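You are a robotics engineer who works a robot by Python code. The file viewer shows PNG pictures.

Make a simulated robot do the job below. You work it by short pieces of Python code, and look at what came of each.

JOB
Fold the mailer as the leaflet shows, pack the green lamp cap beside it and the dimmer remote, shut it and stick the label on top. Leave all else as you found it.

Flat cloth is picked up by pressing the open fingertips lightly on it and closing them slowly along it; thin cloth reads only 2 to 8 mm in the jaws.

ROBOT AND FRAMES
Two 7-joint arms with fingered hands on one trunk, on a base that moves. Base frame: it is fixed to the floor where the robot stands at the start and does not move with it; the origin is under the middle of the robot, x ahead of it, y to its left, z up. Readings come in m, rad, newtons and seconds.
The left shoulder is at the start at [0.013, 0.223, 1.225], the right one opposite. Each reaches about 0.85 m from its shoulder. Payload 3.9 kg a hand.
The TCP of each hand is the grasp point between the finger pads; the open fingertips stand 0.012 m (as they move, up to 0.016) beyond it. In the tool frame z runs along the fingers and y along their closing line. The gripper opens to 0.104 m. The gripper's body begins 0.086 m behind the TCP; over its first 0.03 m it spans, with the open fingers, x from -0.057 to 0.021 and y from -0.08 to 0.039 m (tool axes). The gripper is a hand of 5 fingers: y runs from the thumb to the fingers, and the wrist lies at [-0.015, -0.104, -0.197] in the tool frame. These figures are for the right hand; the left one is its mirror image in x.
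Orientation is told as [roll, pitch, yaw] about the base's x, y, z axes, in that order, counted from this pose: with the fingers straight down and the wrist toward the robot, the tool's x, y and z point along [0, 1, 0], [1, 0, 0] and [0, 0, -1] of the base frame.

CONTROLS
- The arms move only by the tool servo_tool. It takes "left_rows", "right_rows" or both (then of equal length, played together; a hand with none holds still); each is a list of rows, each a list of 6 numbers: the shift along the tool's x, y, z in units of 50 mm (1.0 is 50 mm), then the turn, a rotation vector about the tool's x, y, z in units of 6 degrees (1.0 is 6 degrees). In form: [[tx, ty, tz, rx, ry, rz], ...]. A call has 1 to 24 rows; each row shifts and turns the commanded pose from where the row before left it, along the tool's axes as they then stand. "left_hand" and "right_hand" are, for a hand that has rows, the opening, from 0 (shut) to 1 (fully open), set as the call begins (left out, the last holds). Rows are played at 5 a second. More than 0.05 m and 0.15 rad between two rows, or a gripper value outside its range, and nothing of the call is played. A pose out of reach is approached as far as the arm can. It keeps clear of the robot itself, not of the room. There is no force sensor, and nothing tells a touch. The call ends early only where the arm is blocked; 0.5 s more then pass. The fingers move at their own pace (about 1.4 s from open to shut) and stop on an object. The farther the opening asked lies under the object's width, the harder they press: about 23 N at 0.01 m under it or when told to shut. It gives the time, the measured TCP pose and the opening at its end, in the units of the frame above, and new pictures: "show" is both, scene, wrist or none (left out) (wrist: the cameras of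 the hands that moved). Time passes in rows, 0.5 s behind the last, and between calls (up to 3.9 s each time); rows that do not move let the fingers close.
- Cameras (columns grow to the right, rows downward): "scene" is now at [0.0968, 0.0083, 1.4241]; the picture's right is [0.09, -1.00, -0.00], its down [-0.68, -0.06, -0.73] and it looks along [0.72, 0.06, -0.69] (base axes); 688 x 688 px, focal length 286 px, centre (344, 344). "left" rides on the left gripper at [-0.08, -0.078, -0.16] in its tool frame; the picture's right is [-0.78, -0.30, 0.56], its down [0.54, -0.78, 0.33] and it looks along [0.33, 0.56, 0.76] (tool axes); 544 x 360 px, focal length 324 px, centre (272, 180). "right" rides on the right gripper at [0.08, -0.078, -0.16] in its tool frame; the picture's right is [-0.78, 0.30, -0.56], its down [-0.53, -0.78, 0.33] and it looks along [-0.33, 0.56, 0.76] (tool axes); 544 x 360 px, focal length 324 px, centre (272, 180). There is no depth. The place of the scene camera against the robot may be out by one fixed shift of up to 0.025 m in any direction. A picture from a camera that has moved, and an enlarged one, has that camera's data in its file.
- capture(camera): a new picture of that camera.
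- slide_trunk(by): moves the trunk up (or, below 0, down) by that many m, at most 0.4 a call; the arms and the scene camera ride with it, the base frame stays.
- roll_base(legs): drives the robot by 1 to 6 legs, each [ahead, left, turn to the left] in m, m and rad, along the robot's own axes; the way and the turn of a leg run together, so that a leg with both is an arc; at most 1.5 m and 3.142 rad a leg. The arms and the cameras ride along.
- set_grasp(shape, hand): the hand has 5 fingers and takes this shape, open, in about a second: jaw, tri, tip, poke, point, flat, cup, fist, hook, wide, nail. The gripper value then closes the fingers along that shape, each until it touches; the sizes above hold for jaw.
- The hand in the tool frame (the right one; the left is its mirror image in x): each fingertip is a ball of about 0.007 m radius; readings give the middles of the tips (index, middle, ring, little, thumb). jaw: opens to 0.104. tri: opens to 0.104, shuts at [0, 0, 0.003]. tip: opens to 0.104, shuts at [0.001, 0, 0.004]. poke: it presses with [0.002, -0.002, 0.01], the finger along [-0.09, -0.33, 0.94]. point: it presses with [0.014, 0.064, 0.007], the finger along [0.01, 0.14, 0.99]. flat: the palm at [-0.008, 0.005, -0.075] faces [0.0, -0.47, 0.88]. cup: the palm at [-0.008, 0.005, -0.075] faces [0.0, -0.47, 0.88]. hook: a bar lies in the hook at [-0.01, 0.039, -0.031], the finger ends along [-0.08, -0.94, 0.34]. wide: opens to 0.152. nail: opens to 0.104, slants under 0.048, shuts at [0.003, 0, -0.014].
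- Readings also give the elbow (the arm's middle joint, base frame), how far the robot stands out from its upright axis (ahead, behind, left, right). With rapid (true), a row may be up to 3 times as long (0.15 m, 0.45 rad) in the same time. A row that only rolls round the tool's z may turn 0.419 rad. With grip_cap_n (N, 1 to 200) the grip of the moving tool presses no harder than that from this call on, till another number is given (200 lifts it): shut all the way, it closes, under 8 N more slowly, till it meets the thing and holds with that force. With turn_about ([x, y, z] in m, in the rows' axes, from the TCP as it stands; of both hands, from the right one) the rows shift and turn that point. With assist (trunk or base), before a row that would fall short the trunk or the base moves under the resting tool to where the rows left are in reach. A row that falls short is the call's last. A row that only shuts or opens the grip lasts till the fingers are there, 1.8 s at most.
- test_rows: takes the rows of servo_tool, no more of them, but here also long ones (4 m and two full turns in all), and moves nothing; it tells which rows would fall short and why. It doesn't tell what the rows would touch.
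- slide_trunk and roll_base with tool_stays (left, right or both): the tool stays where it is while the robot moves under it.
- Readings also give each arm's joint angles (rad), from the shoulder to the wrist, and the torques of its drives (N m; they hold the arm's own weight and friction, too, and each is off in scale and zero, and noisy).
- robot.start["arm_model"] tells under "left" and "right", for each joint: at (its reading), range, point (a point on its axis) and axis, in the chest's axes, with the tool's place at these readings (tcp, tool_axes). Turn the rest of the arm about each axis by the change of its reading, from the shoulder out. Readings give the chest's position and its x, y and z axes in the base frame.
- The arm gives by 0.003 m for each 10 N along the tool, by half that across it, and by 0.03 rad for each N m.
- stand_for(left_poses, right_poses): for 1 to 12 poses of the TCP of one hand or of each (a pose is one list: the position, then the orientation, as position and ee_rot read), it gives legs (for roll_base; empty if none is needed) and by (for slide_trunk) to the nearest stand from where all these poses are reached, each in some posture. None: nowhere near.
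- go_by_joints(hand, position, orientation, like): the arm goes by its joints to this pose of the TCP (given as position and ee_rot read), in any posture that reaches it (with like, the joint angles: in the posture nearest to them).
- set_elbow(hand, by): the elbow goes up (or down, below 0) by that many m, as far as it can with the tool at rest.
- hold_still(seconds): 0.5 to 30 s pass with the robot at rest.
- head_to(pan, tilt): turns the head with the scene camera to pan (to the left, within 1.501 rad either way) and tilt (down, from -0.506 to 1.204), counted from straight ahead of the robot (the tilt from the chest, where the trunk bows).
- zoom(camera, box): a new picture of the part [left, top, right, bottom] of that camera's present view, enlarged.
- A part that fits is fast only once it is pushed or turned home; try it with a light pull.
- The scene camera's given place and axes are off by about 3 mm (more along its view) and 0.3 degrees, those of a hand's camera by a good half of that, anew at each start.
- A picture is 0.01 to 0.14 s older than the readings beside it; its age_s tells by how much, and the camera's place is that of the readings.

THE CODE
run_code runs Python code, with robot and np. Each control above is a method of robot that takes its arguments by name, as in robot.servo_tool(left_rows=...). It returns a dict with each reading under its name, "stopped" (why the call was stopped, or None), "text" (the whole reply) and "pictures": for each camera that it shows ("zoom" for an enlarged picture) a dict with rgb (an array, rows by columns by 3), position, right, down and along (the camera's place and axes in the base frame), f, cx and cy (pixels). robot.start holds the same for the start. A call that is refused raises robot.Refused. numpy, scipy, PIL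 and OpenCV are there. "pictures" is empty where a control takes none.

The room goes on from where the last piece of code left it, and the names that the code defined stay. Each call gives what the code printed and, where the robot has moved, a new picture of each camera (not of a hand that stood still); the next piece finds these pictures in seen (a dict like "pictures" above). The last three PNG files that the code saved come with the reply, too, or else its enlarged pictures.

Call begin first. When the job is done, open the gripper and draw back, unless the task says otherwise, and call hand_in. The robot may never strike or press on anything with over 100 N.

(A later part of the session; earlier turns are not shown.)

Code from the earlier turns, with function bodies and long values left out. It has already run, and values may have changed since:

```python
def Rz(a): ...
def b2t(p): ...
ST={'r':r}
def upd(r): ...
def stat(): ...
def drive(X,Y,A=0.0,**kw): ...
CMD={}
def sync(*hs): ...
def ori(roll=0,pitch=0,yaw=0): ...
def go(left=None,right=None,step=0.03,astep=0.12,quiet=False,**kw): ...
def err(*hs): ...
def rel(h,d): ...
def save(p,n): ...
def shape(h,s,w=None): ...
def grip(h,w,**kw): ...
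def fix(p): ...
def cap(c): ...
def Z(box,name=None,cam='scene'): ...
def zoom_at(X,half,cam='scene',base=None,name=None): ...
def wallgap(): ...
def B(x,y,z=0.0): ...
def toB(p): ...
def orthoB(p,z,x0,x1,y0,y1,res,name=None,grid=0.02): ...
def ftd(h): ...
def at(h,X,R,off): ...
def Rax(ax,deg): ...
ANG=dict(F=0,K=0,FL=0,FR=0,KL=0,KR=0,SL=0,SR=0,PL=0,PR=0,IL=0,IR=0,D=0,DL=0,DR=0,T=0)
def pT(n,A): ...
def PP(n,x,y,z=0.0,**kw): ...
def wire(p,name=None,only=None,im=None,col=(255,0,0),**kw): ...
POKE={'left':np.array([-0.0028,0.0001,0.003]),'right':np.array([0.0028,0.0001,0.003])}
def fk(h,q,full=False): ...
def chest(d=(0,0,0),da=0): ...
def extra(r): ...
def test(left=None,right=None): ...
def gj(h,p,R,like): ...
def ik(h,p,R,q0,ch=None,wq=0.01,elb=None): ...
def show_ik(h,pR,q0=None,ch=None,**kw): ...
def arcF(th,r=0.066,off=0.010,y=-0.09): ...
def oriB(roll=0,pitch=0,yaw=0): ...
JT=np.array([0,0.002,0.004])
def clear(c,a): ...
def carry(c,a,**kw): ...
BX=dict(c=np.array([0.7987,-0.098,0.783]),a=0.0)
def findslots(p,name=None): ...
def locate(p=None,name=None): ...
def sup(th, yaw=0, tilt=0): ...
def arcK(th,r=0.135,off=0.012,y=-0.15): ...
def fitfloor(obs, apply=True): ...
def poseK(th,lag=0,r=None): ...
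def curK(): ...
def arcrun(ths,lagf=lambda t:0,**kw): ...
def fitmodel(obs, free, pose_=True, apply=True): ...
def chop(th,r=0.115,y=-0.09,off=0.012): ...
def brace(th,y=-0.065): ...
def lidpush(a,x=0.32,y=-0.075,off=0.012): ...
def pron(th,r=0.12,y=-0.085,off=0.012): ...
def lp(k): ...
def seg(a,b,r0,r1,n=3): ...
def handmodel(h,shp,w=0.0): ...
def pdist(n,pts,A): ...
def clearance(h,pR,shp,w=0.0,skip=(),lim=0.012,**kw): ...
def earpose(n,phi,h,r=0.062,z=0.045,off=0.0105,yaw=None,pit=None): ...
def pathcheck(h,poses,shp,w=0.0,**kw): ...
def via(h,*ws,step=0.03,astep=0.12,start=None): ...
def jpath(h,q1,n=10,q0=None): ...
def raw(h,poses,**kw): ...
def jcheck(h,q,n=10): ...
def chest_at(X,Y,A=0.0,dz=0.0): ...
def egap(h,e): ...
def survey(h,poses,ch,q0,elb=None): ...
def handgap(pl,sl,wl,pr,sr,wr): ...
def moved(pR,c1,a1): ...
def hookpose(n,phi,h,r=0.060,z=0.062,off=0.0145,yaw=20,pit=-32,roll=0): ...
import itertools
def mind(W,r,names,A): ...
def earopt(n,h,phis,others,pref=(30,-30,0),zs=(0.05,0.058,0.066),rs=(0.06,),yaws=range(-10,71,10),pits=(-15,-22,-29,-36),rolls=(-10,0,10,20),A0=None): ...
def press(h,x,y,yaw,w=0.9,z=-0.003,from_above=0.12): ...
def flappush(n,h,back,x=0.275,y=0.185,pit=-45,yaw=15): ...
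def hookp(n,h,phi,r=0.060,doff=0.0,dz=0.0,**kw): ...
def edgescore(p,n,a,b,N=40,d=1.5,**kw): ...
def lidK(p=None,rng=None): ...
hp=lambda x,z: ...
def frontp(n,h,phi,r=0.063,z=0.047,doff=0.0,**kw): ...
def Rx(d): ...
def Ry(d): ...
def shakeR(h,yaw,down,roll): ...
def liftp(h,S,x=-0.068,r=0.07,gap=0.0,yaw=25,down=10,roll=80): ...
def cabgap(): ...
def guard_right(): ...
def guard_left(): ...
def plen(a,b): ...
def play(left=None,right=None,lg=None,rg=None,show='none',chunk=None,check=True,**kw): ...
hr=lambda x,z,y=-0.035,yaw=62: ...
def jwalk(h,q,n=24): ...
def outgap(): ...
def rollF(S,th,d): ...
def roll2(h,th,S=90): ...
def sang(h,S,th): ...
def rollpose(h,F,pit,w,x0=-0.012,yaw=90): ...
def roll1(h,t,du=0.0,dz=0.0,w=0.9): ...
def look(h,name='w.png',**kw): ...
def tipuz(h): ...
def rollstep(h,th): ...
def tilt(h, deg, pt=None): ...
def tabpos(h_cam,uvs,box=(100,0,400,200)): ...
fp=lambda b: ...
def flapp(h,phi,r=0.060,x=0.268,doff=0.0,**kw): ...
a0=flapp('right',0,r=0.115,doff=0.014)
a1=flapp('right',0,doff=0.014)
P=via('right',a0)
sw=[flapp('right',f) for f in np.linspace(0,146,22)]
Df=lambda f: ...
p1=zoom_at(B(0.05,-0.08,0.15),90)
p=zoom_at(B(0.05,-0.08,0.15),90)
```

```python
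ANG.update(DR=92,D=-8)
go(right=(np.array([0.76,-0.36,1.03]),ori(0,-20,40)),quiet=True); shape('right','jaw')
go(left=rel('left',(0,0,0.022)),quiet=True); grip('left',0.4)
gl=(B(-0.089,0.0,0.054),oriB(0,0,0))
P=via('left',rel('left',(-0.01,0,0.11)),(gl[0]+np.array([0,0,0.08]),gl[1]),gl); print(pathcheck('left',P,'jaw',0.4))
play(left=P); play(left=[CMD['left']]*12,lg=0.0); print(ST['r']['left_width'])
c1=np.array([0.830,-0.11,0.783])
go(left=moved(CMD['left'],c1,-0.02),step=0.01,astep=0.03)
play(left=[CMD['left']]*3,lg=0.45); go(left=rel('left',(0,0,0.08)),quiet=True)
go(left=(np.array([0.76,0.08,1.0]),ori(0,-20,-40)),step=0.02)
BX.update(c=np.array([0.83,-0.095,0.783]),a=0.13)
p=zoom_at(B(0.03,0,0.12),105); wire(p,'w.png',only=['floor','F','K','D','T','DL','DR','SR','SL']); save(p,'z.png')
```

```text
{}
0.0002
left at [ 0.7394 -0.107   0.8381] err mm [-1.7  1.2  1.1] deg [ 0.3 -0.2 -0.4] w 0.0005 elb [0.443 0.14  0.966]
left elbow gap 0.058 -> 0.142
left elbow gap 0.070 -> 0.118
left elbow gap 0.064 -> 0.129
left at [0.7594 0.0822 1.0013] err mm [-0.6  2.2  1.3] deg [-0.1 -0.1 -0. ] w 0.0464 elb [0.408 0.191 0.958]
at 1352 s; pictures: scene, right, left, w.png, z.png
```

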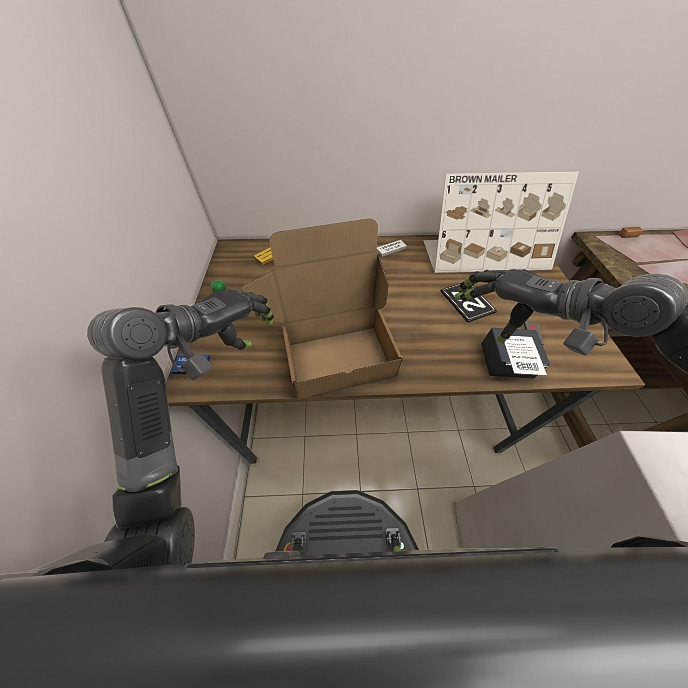

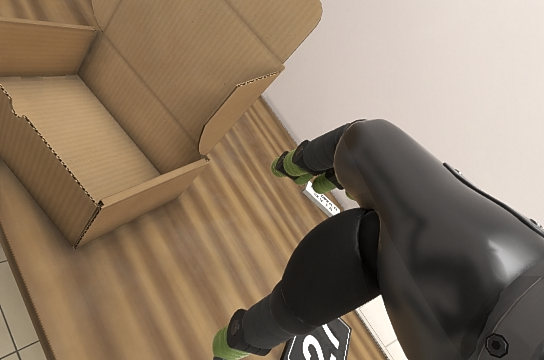

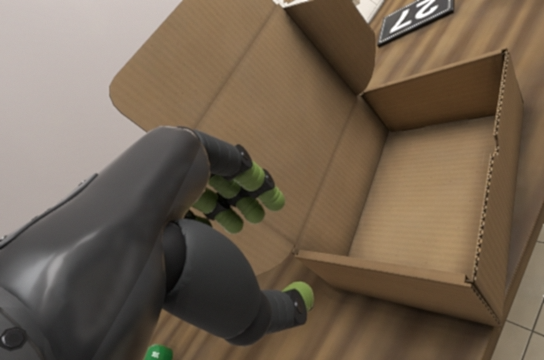

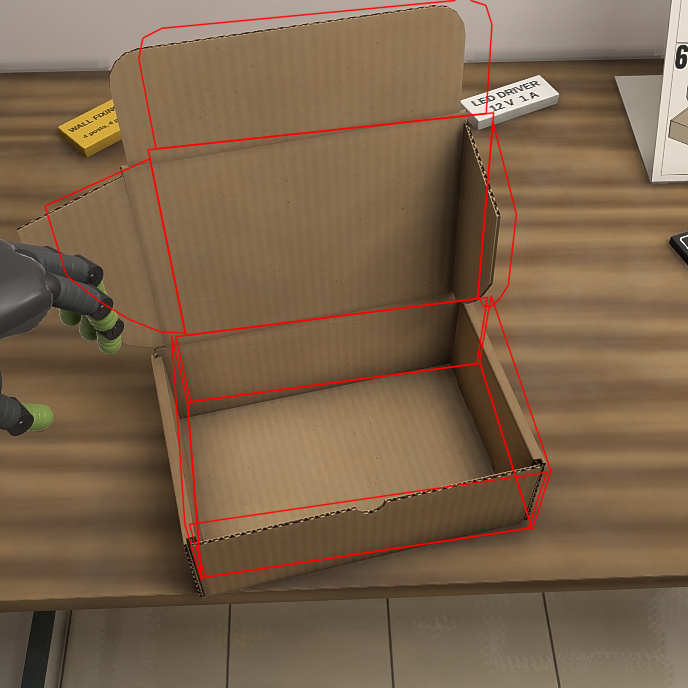

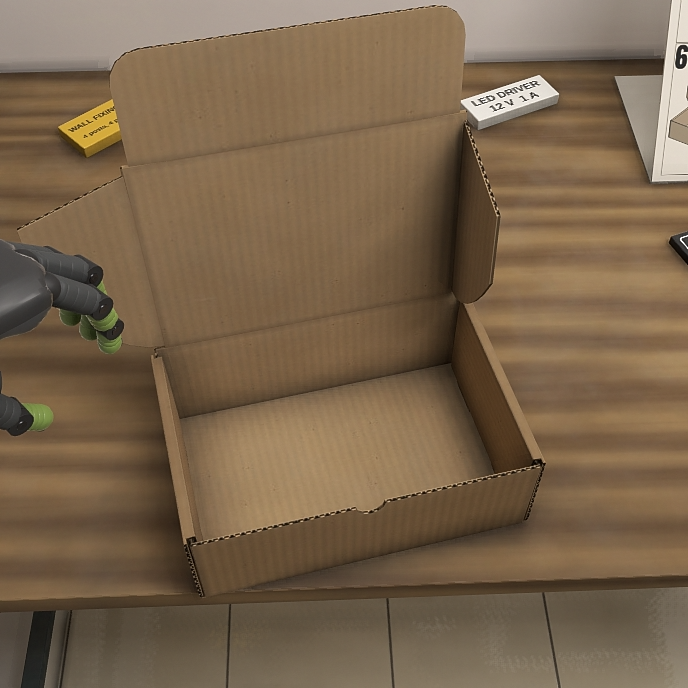

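```python
BX['a']=0.2
fitmodel([(p,193,544,'F',-0.176,0.132),(p,540,465,'F',-0.176,-0.132),(p,121,167,'D',0.345,0.1235),(p,466,110,'D',0.345,-0.1235),(p,18,229,'DL',0.311,0.2025),(p,498,215,'DR',0.311,-0.2025),(p,157,348,'K',0.1755,0.132),(p,203,596,'floor',-0.089,0.135),(p,526,520,'floor',-0.089,-0.135),(p,150,48,'T',0.426,0.1),(p,435,6,'T',0.426,-0.1)],['D','DR','DL','T'])
shape('left','poke'); drive(0.35,-0.09,0.0); sync()
for yaw in (35,45,55): print(yaw,clearance('right',at('right',B(0.0,-0.015,0.007),oriB(0,0,yaw),JT),'jaw',0.9,lim=0.03,D=5))
grip('right',0.3)
hr=lambda x,z,y=-0.015,yaw=42: at('right',B(x,y,z),oriB(0,0,yaw),JT)
P=via('right',hr(-0.04,0.2),hr(-0.01,0.03)); print(pathcheck('right',P,'jaw',0.3,lim=0.02),test(right=P))
ps=[flapp('left',0,r=0.11,doff=0.02)]+[flapp('left',f) for f in (0,45,90,145)]
survey('left',ps,chest(),ST['r']['left_joint angles'],elb=(0.5,0.15,0.98))
for f in (90,145): print(handgap(flapp('left',f),'poke',0,hr(-0.003,0.007),'jaw',0.9))
```

```text
c [ 0.8262 -0.0873  0.783 ] a 0.2122 {'D': np.float64(-7.0), 'DR': np.float64(92.6), 'DL': np.float64(0.6), 'T': np.float64(0.8)} res [3.1 1.9 1.9 1.9 1.6 1.4 3.3 0.9 1.6 9.7 4.3]
35 {'floor': (0, (6, 54, 4)), 'K': (7, (-46, 58, -58)), 'D': (16, (-46, 58, -58)), 'table': 3}
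45 {'floor': (0, (6, 54, 4)), 'K': (7, (-46, 58, -58)), 'D': (16, (-46, 58, -58)), 'DR': (18, (-15, -104, -197)), 'table': 3}
55 {'floor': (0, (6, 54, 4)), 'K': (10, (-46, 58, -58)), 'D': (17, (-47, 47, -65)), 'DR': (1, (-15, -104, -197)), 'table': 3}
{} {}
[ 0.77  0.26  0.36  0.89  1.11 -1.76 -1.52] 0.0 0.0 elb [0.592 0.226 1.063] gap 0.094 wr [0.865 0.356 1.08 ]
[ 0.69  0.15  0.35  1.09  1.08 -1.74 -1.41] 0.0 0.0 elb [0.579 0.19  1.038] gap 0.13 wr [0.857 0.303 1.082]
[ 0.4   0.01  0.39  1.63  0.99 -1.6  -1.12] 0.0 0.0 elb [0.504 0.146 0.981] gap 0.174 wr [0.762 0.263 1.089]
[ 0.14 -0.07  0.17  1.98  0.67 -1.2  -0.71] 0.0 0.0 elb [0.425 0.114 0.955] gap 0.206 wr [0.689 0.17  1.092]
[ 0.13 -0.03 -0.25  1.97 -0.08 -0.94  0.08] 0.0 0.0 elb [0.421 0.12  0.954] gap 0.2 wr [0.684 0.053 1.089]
0.143
0.086
at 1359 s; pictures: scene, right, left
```

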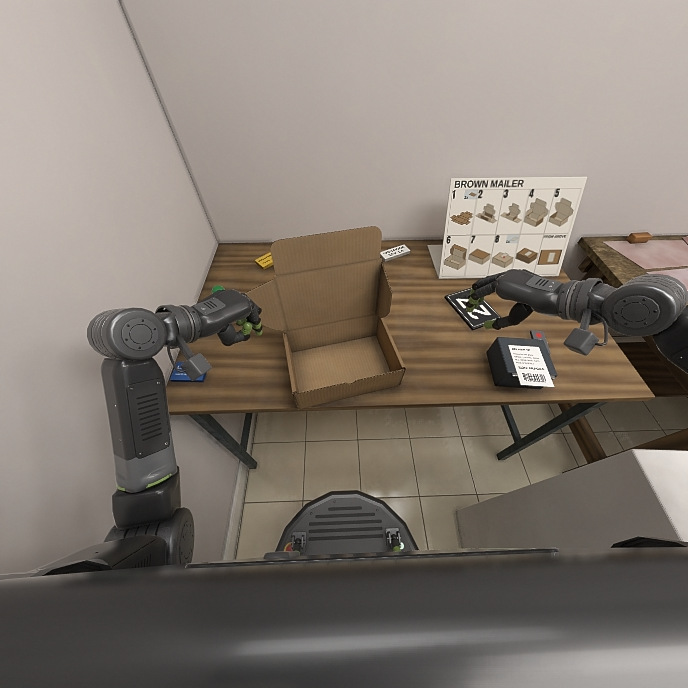

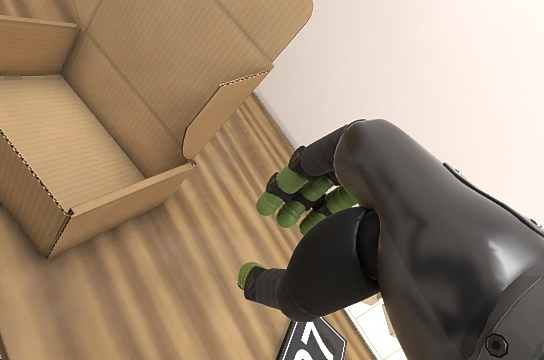

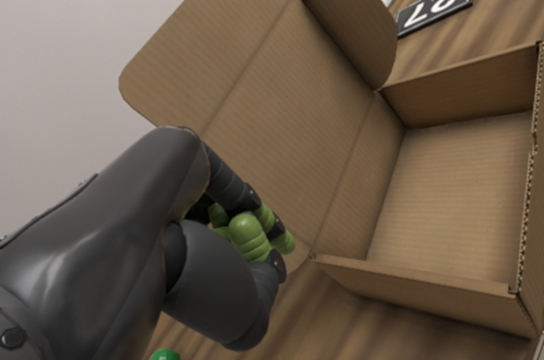

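```python
def flapq(h,phi,yaw,pit,roll,x,r,off,**kw):
    sy=1 if h=='left' else -1; n='DL' if h=='left' else 'DR'
    R=Rz(BX['a']-np.radians(sy*yaw))@ori(-sy*roll,pit,0)
    return at(h,PP(n,x,sy*(0.1235+r),-off,**dict(kw,**{n:phi})),R,POKE[h])
Pm,rm=handmodel('left','poke'); tipi=np.linalg.norm(Pm-POKE['left'],axis=1)<0.032
res=[]
for yaw,pit,roll,x in itertools.product((35,45,55,65),(-20,-27,-34),(0,10,20),(0.285,0.295)):
    off=0.02
    for it in range(3):
        pR=flapq('left',0,yaw,pit,roll,x,0.062,off); W=pR[0]+Pm@pR[1].T; d=pdist('DL',W,dict(ANG,DL=0))-rm; off-=d[tipi].min()
    wy=(pR[0]+pR[1]@np.array([0.015,-0.104,-0.197]))[1]
    c=min(d[~tipi].min(),mind(W,rm,['T','D'],ANG))
    if c>0.0 and wy<0.275: res.append((round(c,4),yaw,pit,roll,x,round(off,4),round(wy,3)))
for r_ in sorted(res,reverse=True)[:14]: print(r_)
```

```text
(np.float64(0.0124), 35, -20, 20, 0.295, np.float64(0.0104), np.float64(0.259))
(np.float64(0.0119), 55, -20, 10, 0.295, np.float64(0.0117), np.float64(0.269))
(np.float64(0.0115), 35, -27, 20, 0.295, np.float64(0.0119), np.float64(0.265))
(np.float64(0.0114), 45, -20, 10, 0.295, np.float64(0.0118), np.float64(0.252))
(np.float64(0.011), 35, -20, 10, 0.295, np.float64(0.012), np.float64(0.231))
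(np.float64(0.0109), 45, -27, 10, 0.295, np.float64(0.0131), np.float64(0.261))
(np.float64(0.0105), 35, -27, 10, 0.295, np.float64(0.0135), np.float64(0.237))
(np.float64(0.0104), 65, -20, 0, 0.295, np.float64(0.0139), np.float64(0.262))
(np.float64(0.0103), 35, -34, 20, 0.295, np.float64(0.0133), np.float64(0.27))
(np.float64(0.01), 55, -20, 0, 0.295, np.float64(0.0137), np.float64(0.245))
(np.float64(0.0099), 45, -34, 10, 0.295, np.float64(0.0144), np.float64(0.269))
(np.float64(0.0097), 35, -34, 10, 0.295, np.float64(0.015), np.float64(0.243))
(np.float64(0.0096), 55, -27, 0, 0.295, np.float64(0.0148), np.float64(0.257))
(np.float64(0.0095), 45, -20, 0, 0.295, np.float64(0.0136), np.float64(0.224))
at 1359 s; pictures: none, as the robot has not moved
```

```python
play(right=P); play(right=[CMD['right']]*5,rg=0.9)
go(right=hr(-0.003,0.012),quiet=True); go(right=hr(-0.003,-0.003),step=0.004)
LQ={'phi':[0,45,90,145],'yaw':[45,45,36,20],'pit':[-24,-25,-28,-30],'roll':[8,8,4,0],'x':[.292,.289,.285,.280],'off':[.013,.0105,.009,.009]}
def lflap(phi,dr=0,dx=0,doff=0,**kw):
    g=lambda k: np.interp(phi,LQ['phi'],LQ[k]); return flapq('left',phi,g('yaw'),g('pit'),g('roll'),g('x')+dx,0.061+dr,g('off')+doff,**kw)
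Df=lambda f: np.interp(f,[0,30,50,70,95,145],[-7,1,4,4,0,-11])
for f in (0,45,90,120,148): print(f,clearance('left',lflap(f,D=Df(f)),'poke',DL=f,D=Df(f)),handgap(lflap(f,D=Df(f)),'poke',0,CMD['right'],'jaw',0.9))
b1=lflap(0,dr=0.025,dx=0.05,doff=0.008)
P=via('left',(b1[0]+np.array([-0.08,-0.01,0.0]),b1[1]),b1,lflap(0,dr=0.005,doff=0.008),step=0.015); print(pathcheck('left',P,'poke'),test(left=P))
for i in range(0,len(P),3):
    play(left=P[i:i+3],check=False)
    if outgap()<0.025: raise RuntimeError('wall %.3f'%outgap())
print(outgap())
play(left=[lflap(f,D=Df(f)) for f in np.linspace(0,50,9)]); err('left','right')
p=zoom_at(B(0.05,0.08,0.15),90); wire(p,'w.png',only=['F','K','D','T','DL','DR','SL'],DL=50,D=4)
```

```text
right at [ 0.8277 -0.1037  0.7946] err mm [ 2.4  0.5 10.6] deg [ 0.7 -0.8 -0.3] w 0.0918 elb [ 0.555 -0.403  1.026]
0 {'DL': (0, (-5, 11, -26))} 0.222
45 {'DL': (0, (-3, 0, 3))} 0.19
90 {'DL': (-1, (-3, 0, 3))} 0.153
120 {'DL': (-1, (-3, 0, 3))} 0.134
148 {'DL': (-1, (-3, 0, 3))} 0.103
{'DL': 7} {}
0.07507928295520827
left at [0.8334 0.0927 0.986 ] err mm [0.4 0.8 1.9] deg [ 0.1 -0.4  0.5] w 0.0 elb [0.44  0.211 0.969]
right at [ 0.8289 -0.103   0.7921] err mm [3.6 1.2 8.1] deg [ 0.5 -1.  -0.2] w 0.0927 elb [ 0.553 -0.405  1.026]
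at 1377 s; pictures: scene, right, left, w.png
```

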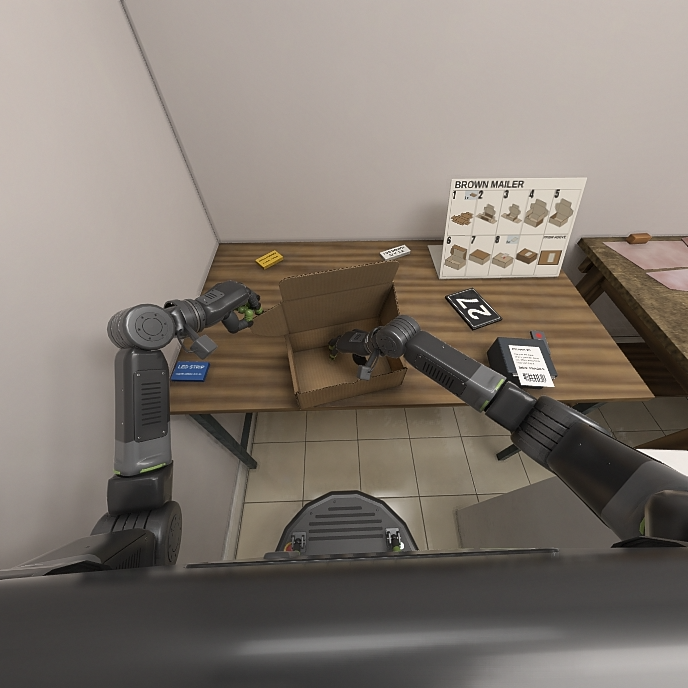

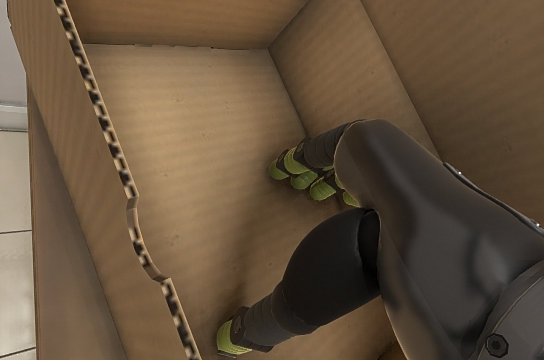

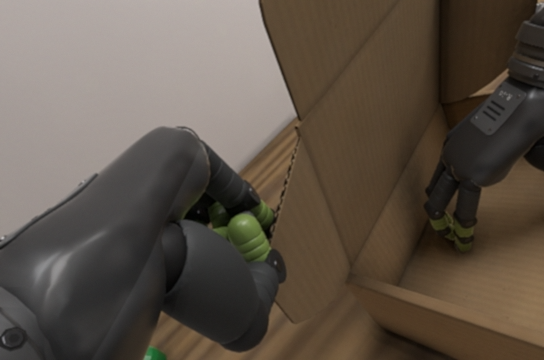

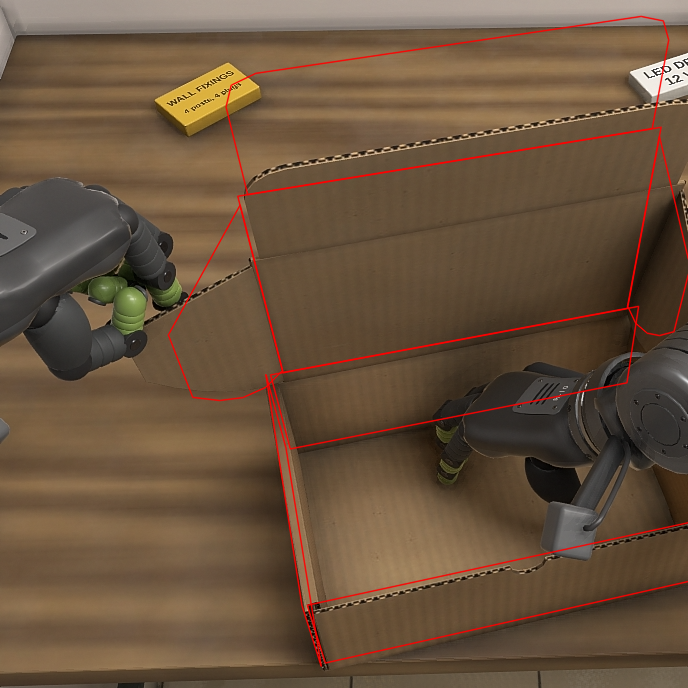

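```python
play(left=[lflap(f,D=Df(f)) for f in np.linspace(45,0,7)]+[lflap(0,dr=0.005,doff=0.010)])
go(right=rel('right',(0,0,0.022)),quiet=True); grip('right',0.7)
h2=lambda z,x=0.012,y=0.047: at('right',B(x,y,z),oriB(0,0,86),JT)
ANG.update(D=-4)
P=via('right',h2(0.02,x=0.0,y=0.03),h2(0.014)); print(pathcheck('right',P,'jaw',0.7,lim=0.02),test(right=P))
print(clearance('right',h2(0.007),'jaw',0.7,lim=0.02,D=4))
for f in (90,120,148): print(f,handgap(lflap(f,D=Df(f)),'poke',0,h2(0.007),'jaw',0.7),clearance('right',h2(0.007),'jaw',0.7,lim=0.02,D=Df(f),DL=f).get('DL'))
p=zoom_at(B(0.05,0.0,0.15),100); wire(p,'w.png',only=['F','K','D','T','DL','DR','SL'])
```

```text
{'floor': 7, 'K': 15, 'D': 16, 'table': 10, 'DR': -5, 'IL': 19} {}
{'floor': (0, (6, 43, 4)), 'K': (16, (-49, 26, -80)), 'D': (13, (-15, -104, -197)), 'IL': (19, (8, 52, -35)), 'DR': (11, (-15, -104, -197)), 'table': 3}
90 0.101 None
120 0.083 None
148 0.07 None
at 1382 s; pictures: scene, right, left, w.png
```

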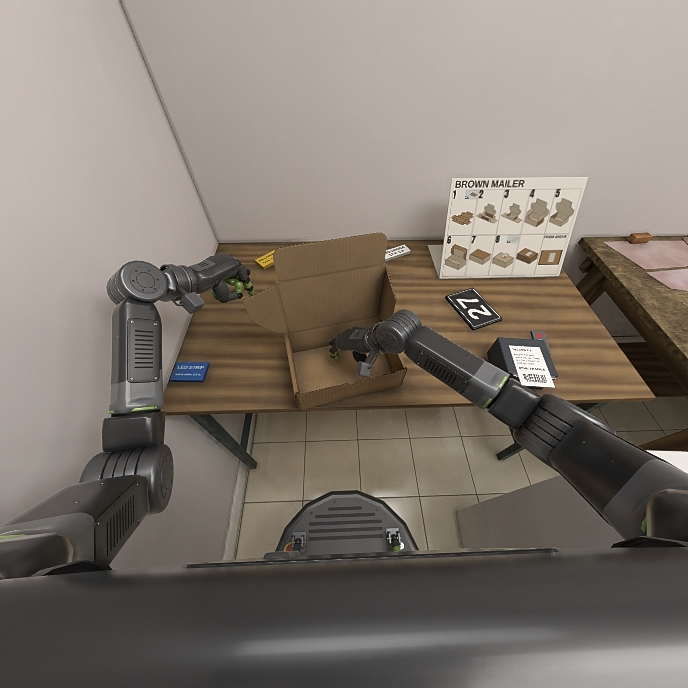

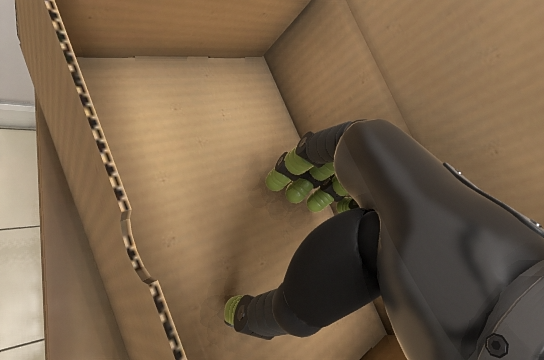

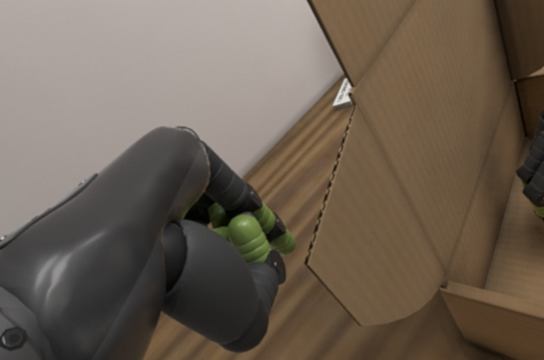

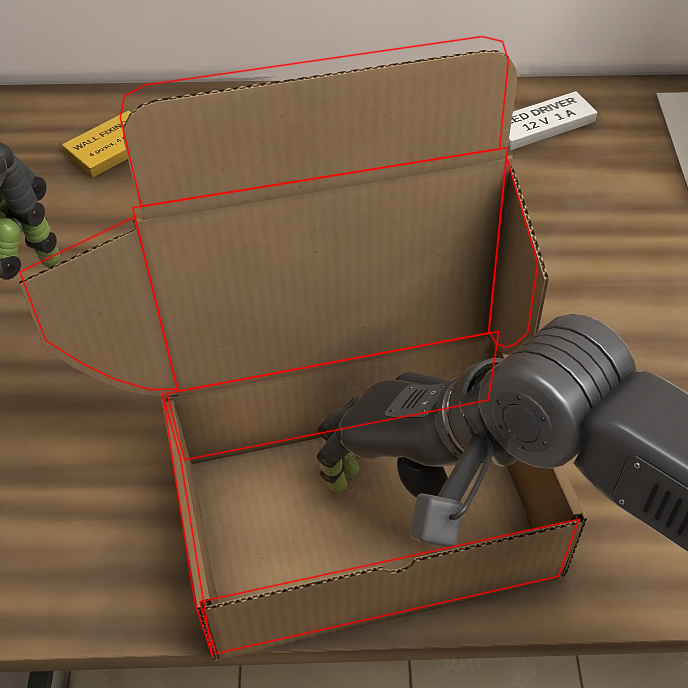

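```python
ANG.update(D=-2); BX['c']=BX['c']+Rz(BX['a'])@np.array([-0.002,-0.002,0])
P=via('right',at('right',B(0.0,0.047,0.02),oriB(0,0,55),JT),h2(0.02,x=0.005,y=0.05),h2(0.014,x=0.019,y=0.05)); print(pathcheck('right',P,'jaw',0.7,lim=0.02))
play(right=P); go(right=h2(-0.003,x=0.019,y=0.05),step=0.004)
LQ['x']=[.286,.285,.283,.280]
Df=lambda f: np.interp(f,[0,20,70,95,145],[-2,4,4,1,-10])
play(left=[lflap(f,D=Df(f),dr=0.003) for f in np.linspace(0,50,10)]); err('left','right')
p=zoom_at(B(0.05,0.05,0.15),100); wire(p,'w.png',only=['F','K','D','T','DL','DR','SL'],DL=50,D=4)
```

```text
{'floor': 7, 'K': 10, 'D': 9, 'table': 10, 'IL': 16, 'DR': 13}
right at [ 0.8342 -0.0363  0.7932] err mm [1.2 2.5 9.2] deg [ 0.2 -0.   0.1] w 0.0722 elb [ 0.622 -0.299  1.072]
left at [0.8278 0.0912 0.9831] err mm [-1.3  0.3  2.9] deg [-0.1  0.2  0.1] w 0.0 elb [0.435 0.211 0.969]
right at [ 0.8349 -0.0375  0.7934] err mm [1.9 1.2 9.4] deg [ 0.5 -0.1 -0. ] w 0.0719 elb [ 0.619 -0.298  1.072]
at 1389 s; pictures: scene, right, left, w.png
```

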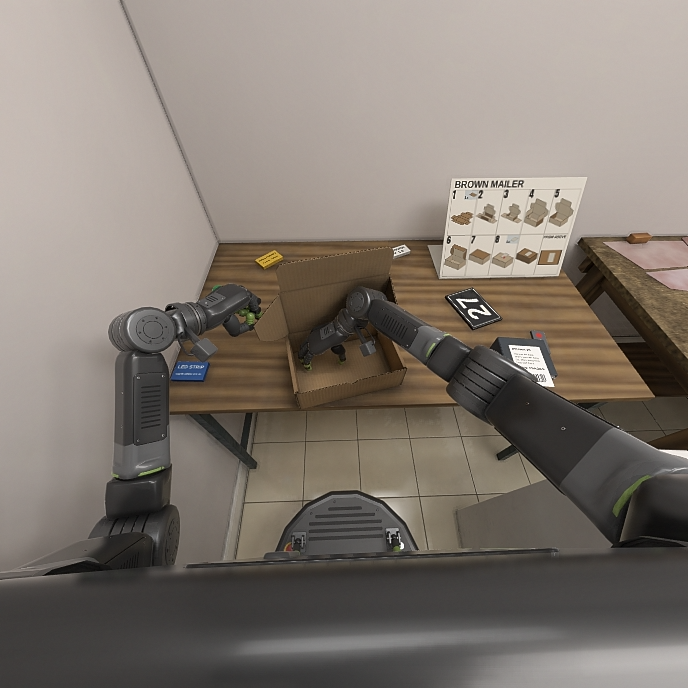

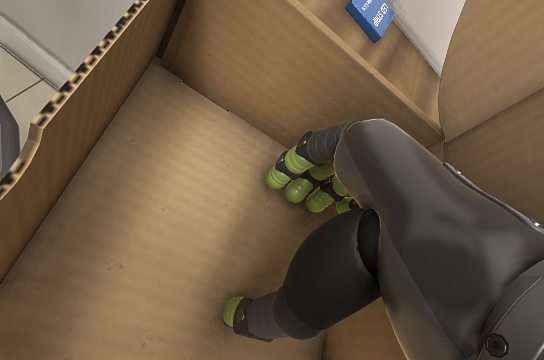

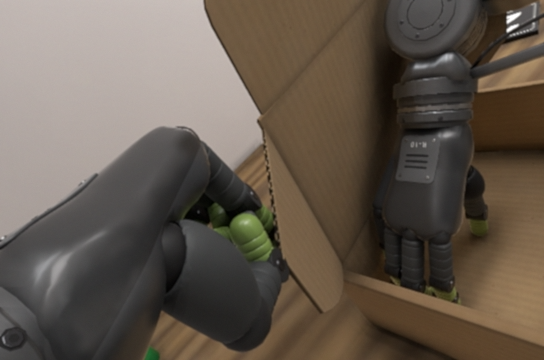

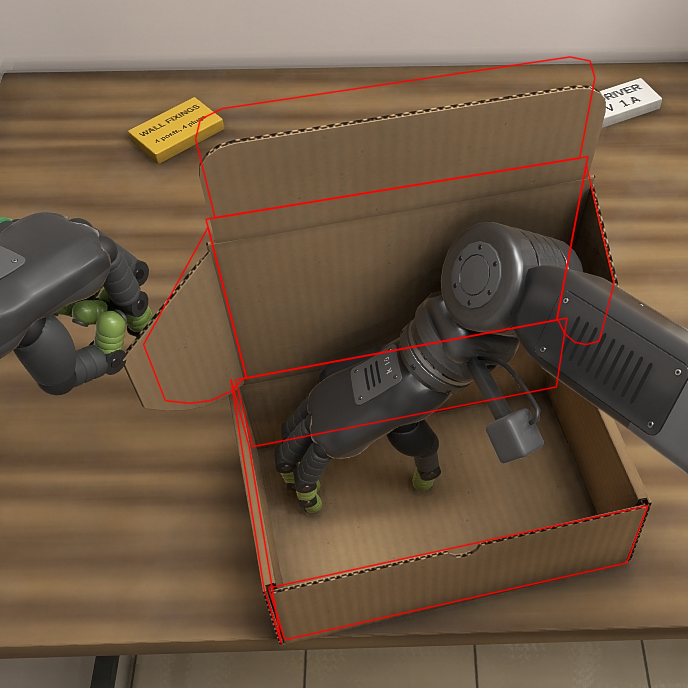

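```python
Df=lambda f: np.interp(f,[45,60,75,100,145],[6,9,7,1,-9])
play(left=[lflap(f,D=Df(f),dr=0.002) for f in np.linspace(54,100,9)]); err('left')
p=zoom_at(B(0.05,0.05,0.15),100); wire(p,'w0.png',only=['F','K','D','T','DL','DR','SL'],DL=100,D=1)
```

```text
left at [0.8216 0.0367 0.9807] err mm [-2.1 -1.   0.3] deg [-0.4  0.  -0.1] w 0.0 elb [0.402 0.194 0.959]
at 1392 s; pictures: scene, left, w0.png
```

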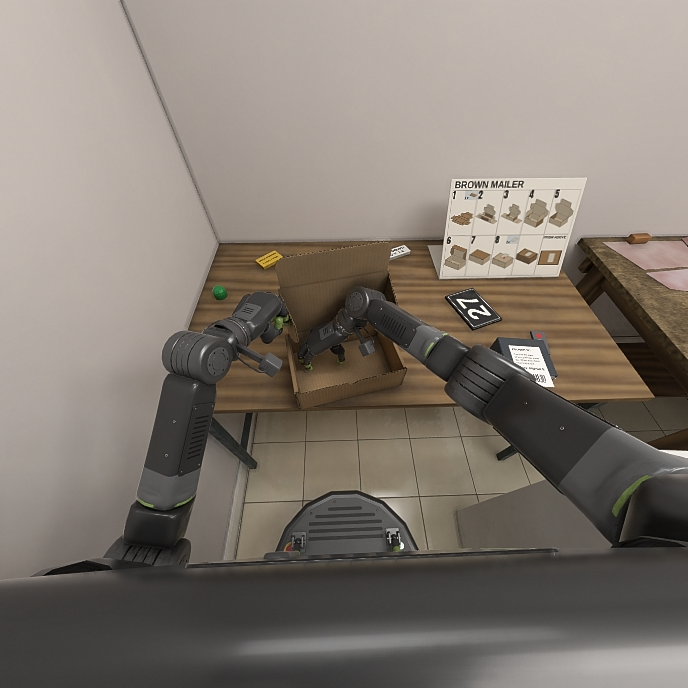

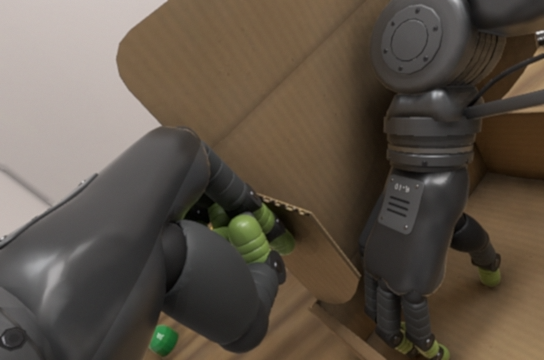

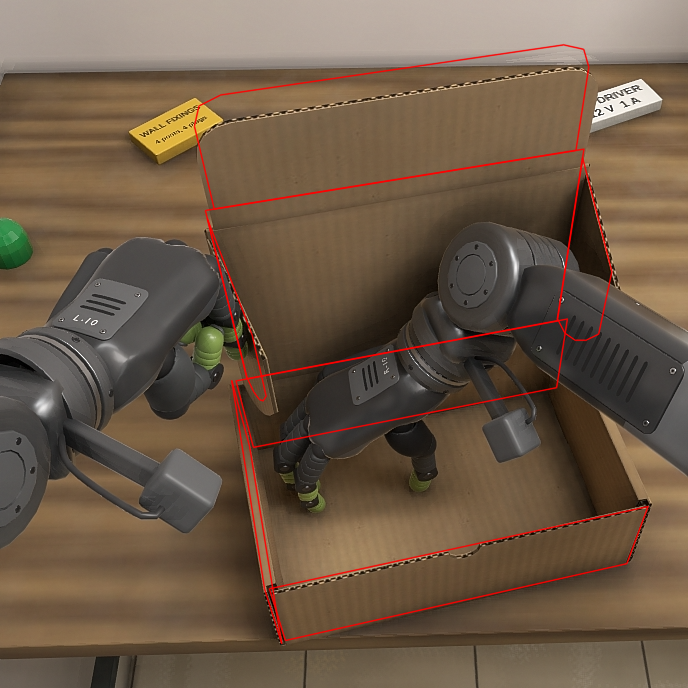

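```python
play(left=[lflap(f,D=Df(f),dr=0.001) for f in np.linspace(106,149,8)]); err('left')
p1=zoom_at(B(0.05,0.05,0.15),100); wire(p1,'w0.png',only=['F','K','D','T','DL','DR','SL'],DL=149,D=-9)
play(left=[lflap(f,D=min(Df(f),0),dr=0.001) for f in np.linspace(140,75,8)])
go(left=rel('left',(-0.04,0.03,0.01)))
p=zoom_at(B(0.05,0.02,0.15),100); wire(p,'w.png',only=['F','K','D','T','DL','DR','SL'],DL=95,D=-5); save(p,'z.png')
```

```text
left at [ 0.8729 -0.0003  0.9858] err mm [-1.4 -1.3  2.5] deg [-0.2  0.1 -0.1] w 0.0 elb [0.45  0.161 0.962]
left elbow gap 0.049 -> 0.183
left at [0.7866 0.0919 0.9923] err mm [ 0.3 -4.2 -0.2] deg [-0.  -0.  -0.1] w 0.0 elb [0.383 0.233 0.967]
at 1400 s; pictures: scene, left, w0.png, w.png, z.png
```

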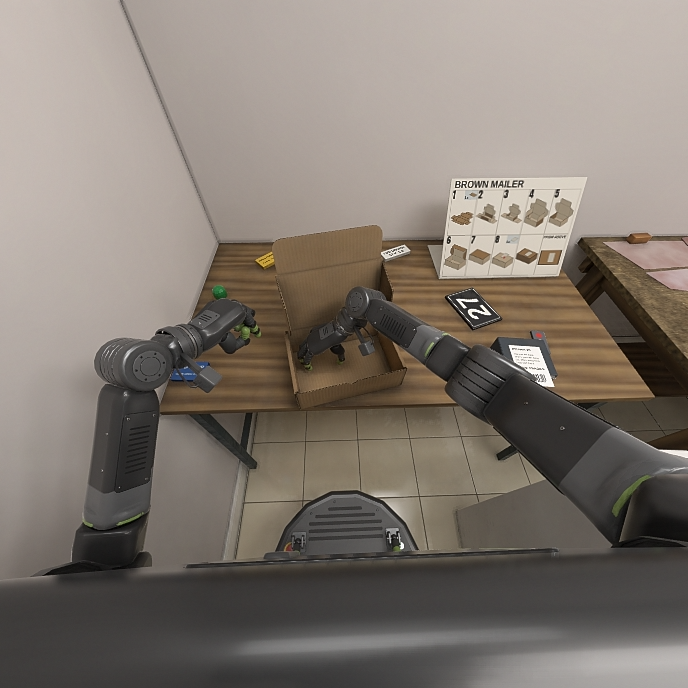

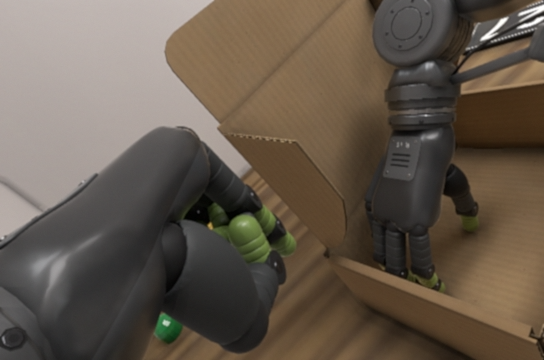

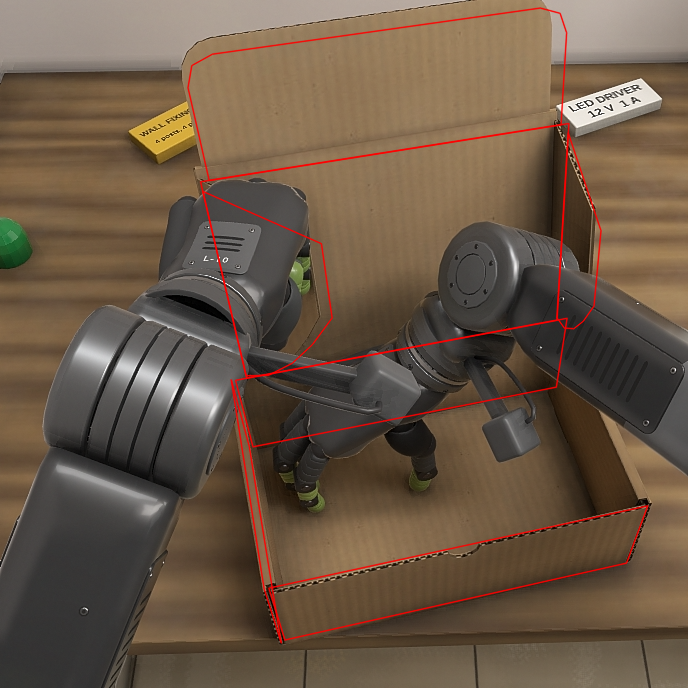

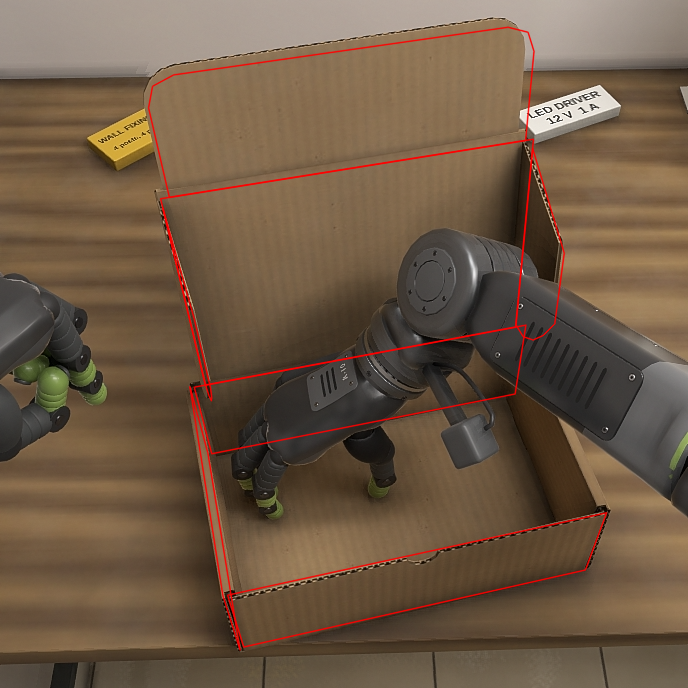

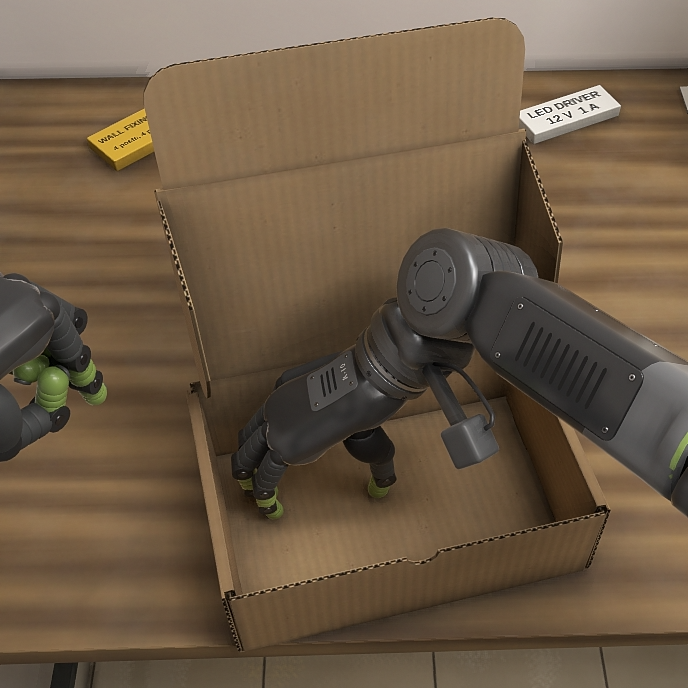

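```python
fitmodel([(p,232,597,'F',-0.176,0.132),(p,603,512,'F',-0.176,-0.132),(p,156,190,'D',0.345,0.1235),(p,524,128,'D',0.345,-0.1235),(p,188,298,'DL',0.311,0.2025),(p,560,239,'DR',0.311,-0.2025),(p,194,384,'K',0.1755,0.132),(p,242,651,'floor',-0.089,0.135),(p,589,569,'floor',-0.089,-0.135)],['D','DR','DL'])
Ts=np.arange(-6,14,0.5); sc=[edgescore(p,'T',(0.426,-0.08),(0.426,0.08),T=t) for t in Ts]; ANG['T']=float(Ts[np.argmax(sc)]); print('T',ANG['T'],max(sc))
go(right=rel('right',(0,0,0.022)),quiet=True)
play(right=via('right',h2(0.02,x=0.0,y=0.05),at('right',B(-0.005,0.04,0.02),oriB(0,0,50),JT),hr(-0.008,0.014,y=-0.025)))
play(right=[CMD['right']]*3,rg=0.9); go(right=hr(-0.008,-0.003,y=-0.025),step=0.004)
shape('left','jaw'); upd(robot.hold_still(seconds=0.8)); grip('left',0.4)
D0,T0=ANG['D'],ANG['T']
def tuckp(T,up=0.0):
    D=np.interp(T,[T0,95],[D0,0]); pit=np.interp(T,[0,30,60,95],[-8,-38,-55,-66])
    return at('left',PP('T',0.405+up,0.04,0.0,T=T,D=D),oriB(0,pit,0),[0,0,0.004]),D
ps=[tuckp(T0,0.045)[0]]+[tuckp(T)[0] for T in (T0,30,60,95)]
survey('left',ps,chest(),ST['r']['left_joint angles'])
for T in (T0,30,60,95):
    pR,D=tuckp(T); print(T,clearance('left',pR,'jaw',0.02,T=T,D=D),handgap(pR,'jaw',0,CMD['right'],'jaw',0.9),clearance('right',CMD['right'],'jaw',0.9,T=T,D=D,skip=('floor',),lim=0.02))
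P=via('left',(np.array([0.76,0.04,1.12]),ps[0][1]),(ps[0][0]+np.array([-0.07,0,0.0]),ps[0][1]),ps[0],ps[1]); print(pathcheck('left',P,'jaw',0.4),test(left=P+ps[2:]))
```

```text
c [ 0.8252 -0.0893  0.783 ] a 0.2185 {'D': np.float64(-9.2), 'DR': np.float64(92.0), 'DL': np.float64(94.5)} res [2.8 2.3 1.3 1.  2.2 2.4 2.8 1.4 0.3]
T 4.0 163.56625509066208
right at [ 0.8252 -0.116   0.793 ] err mm [3.5 1.  9. ] deg [ 0.7 -0.9 -0.2] w 0.0945 elb [ 0.552 -0.415  1.026]
[ 0.91 -0.18 -0.36  1.57 -0.3  -1.75  0.48] 0.0 0.0 elb [0.625 0.069 1.094] gap 0.251 wr [ 0.8   -0.038  1.317]
[ 0.8  -0.16 -0.39  1.6  -0.31 -1.68  0.51] 0.0 0.0 elb [0.605 0.075 1.066] gap 0.245 wr [ 0.795 -0.04   1.273]
[ 0.53 -0.02 -0.66  1.9  -0.64 -1.41  0.74] 0.0 0.0 elb [0.539 0.116 1.002] gap 0.204 wr [ 0.698 -0.061  1.189]
[ 0.38  0.11 -0.86  1.93 -1.03 -1.25  1.06] 0.0 0.0 elb [0.492 0.156 0.977] gap 0.164 wr [ 0.646 -0.073  1.104]
[ 0.32  0.19 -1.01  1.8  -1.35 -1.24  1.4 ] 0.0 0.0 elb [0.472 0.18  0.971] gap 0.14 wr [ 0.624 -0.078  1.023]
4.0 {'T': (-7, (42, 8, -12))} 0.207 {'K': (15, (-46, 58, -58)), 'table': -7}
30 {'T': (-7, (42, 8, -12))} 0.133 {'K': (15, (-46, 58, -58)), 'table': -7}
60 {'T': (-2, (11, 8, 4))} 0.075 {'K': (15, (-46, 58, -58)), 'table': -7}
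95 {'T': (-3, (-6, 8, 4))} 0.039 {'K': (15, (-46, 58, -58)), 'table': -7}
{'T': 11} {}
at 1410 s; pictures: scene, right, left
```

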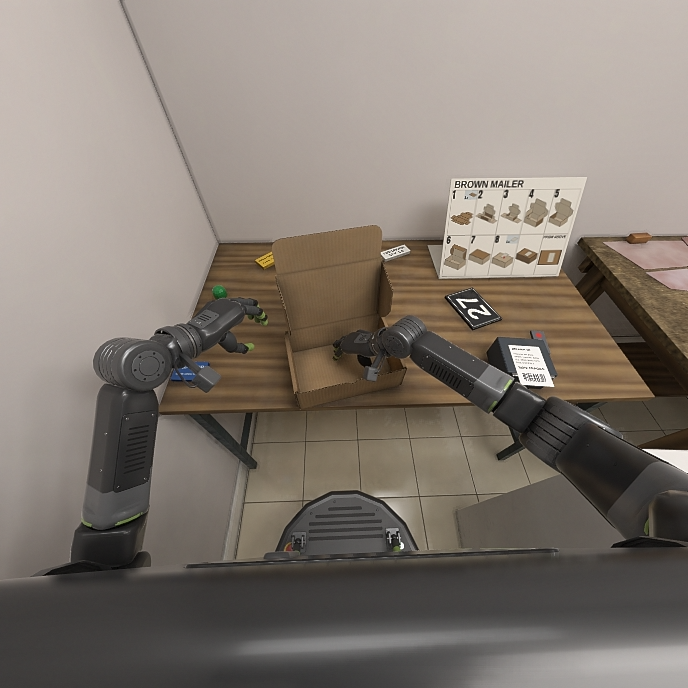

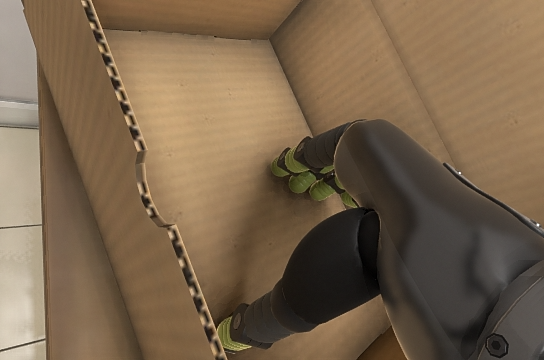

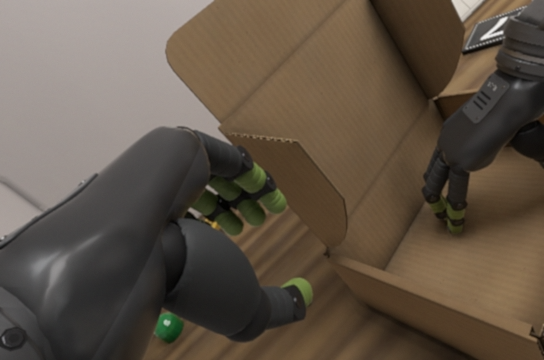

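```python
play(left=P); err('left')
save(cap('left'),'l0.png')
play(left=[CMD['left']]*12,lg=0.0); print(ftd('left').round(4))
play(left=[tuckp(T)[0] for T in np.linspace(T0,45,11)[1:]]); err('left','right')
p=zoom_at(B(0.05,0.0,0.2),110); wire(p,'w.png',only=['F','K','D','T','DL','DR'],T=45,D=tuckp(45)[1])
```

```text
NOTE {'left hand out of reach, approached as far as the arm can': "row 1 (row 1: the arm would meet the robot's body; short by 0.013 m and 0.07 rad)"}
Traceback (most recent call last):
  File "code206", line 1, in <module>
    play(left=P); err('left')
    ~~~~^^^^^^^^
  File "code160", line 45, in play
    sync(*P.keys()); raise RuntimeError('fell short')
                     ^^^^^^^^^^^^^^^^^^^^^^^^^^^^^^^^
RuntimeError: fell short
at 1416 s; pictures: scene, left
```

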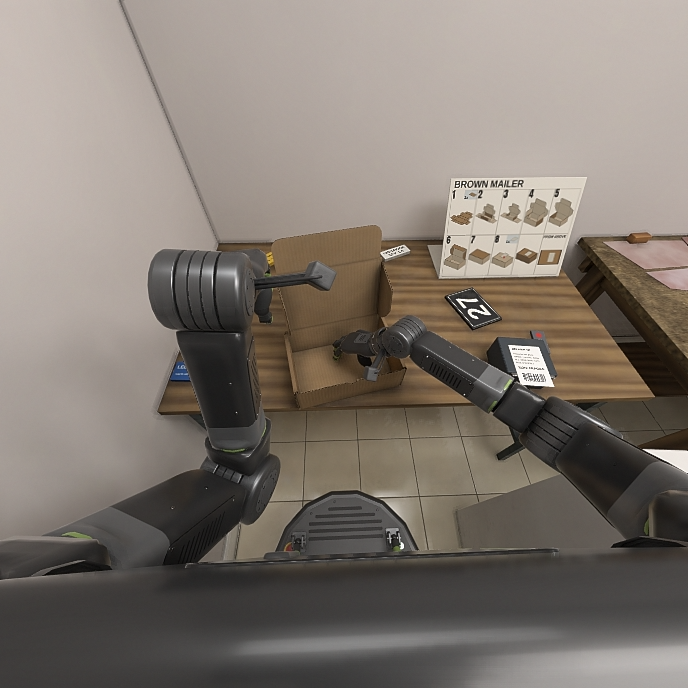

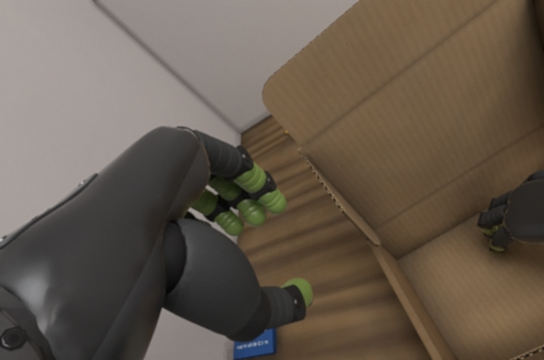

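```python
stat()
for k in range(3):
    upd(robot.set_elbow(hand='left',by=0.015)); print(b2t(ST['r']['left_elbow']).round(3),round(wallgap(),3),extra(ST['r']))
    if wallgap()<0.15: break
sync('left')
P=via('left',(ps[0][0]+np.array([-0.07,0,0.0]),ps[0][1]),ps[0],ps[1]); print(pathcheck('left',P,'jaw',0.4),test(left=P+ps[2:])); stat()
```

```text
left p [0.7601 0.0416 1.1095] rpy [ -1.  -13.2   9.1] w 0.0422 jaw elb [0.513 0.074 0.994] q [0.436, -0.166, -0.335, 2.389, -0.426, -2.005, 0.173]
right p [ 0.8244 -0.1158  0.7933] rpy [-0.3 -1.3 54.6] w 0.0902 jaw elb [ 0.551 -0.412  1.028] q [0.611, 0.367, -0.986, 1.379, 0.838, -0.843, -0.236]
base [ 0.3504 -0.0891] 0.003 chest [ 0.3207 -0.0896  1.2759] t 1415.8 out [0.548, 0.302, 0.285, 0.406] trunk [-0.39, 0.001]
[0.513 0.074 0.994] 0.246 {}
[0.513 0.074 0.994] 0.246 {}
[0.513 0.074 0.994] 0.246 {}
{'T': 11} {}
left p [0.7601 0.0416 1.1096] rpy [ -1.  -13.2   9.1] w 0.0422 jaw elb [0.513 0.074 0.994] q [0.436, -0.166, -0.335, 2.389, -0.426, -2.005, 0.173]
right p [ 0.8244 -0.1158  0.7933] rpy [-0.2 -1.2 54.5] w 0.0902 jaw elb [ 0.551 -0.412  1.028] q [0.611, 0.367, -0.986, 1.379, 0.838, -0.843, -0.236]
base [ 0.3504 -0.0891] 0.003 chest [ 0.3207 -0.0896  1.2759] t 1417.3 out [0.548, 0.302, 0.285, 0.406] trunk [-0.39, 0.001]
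at 1417 s; pictures: scene
```

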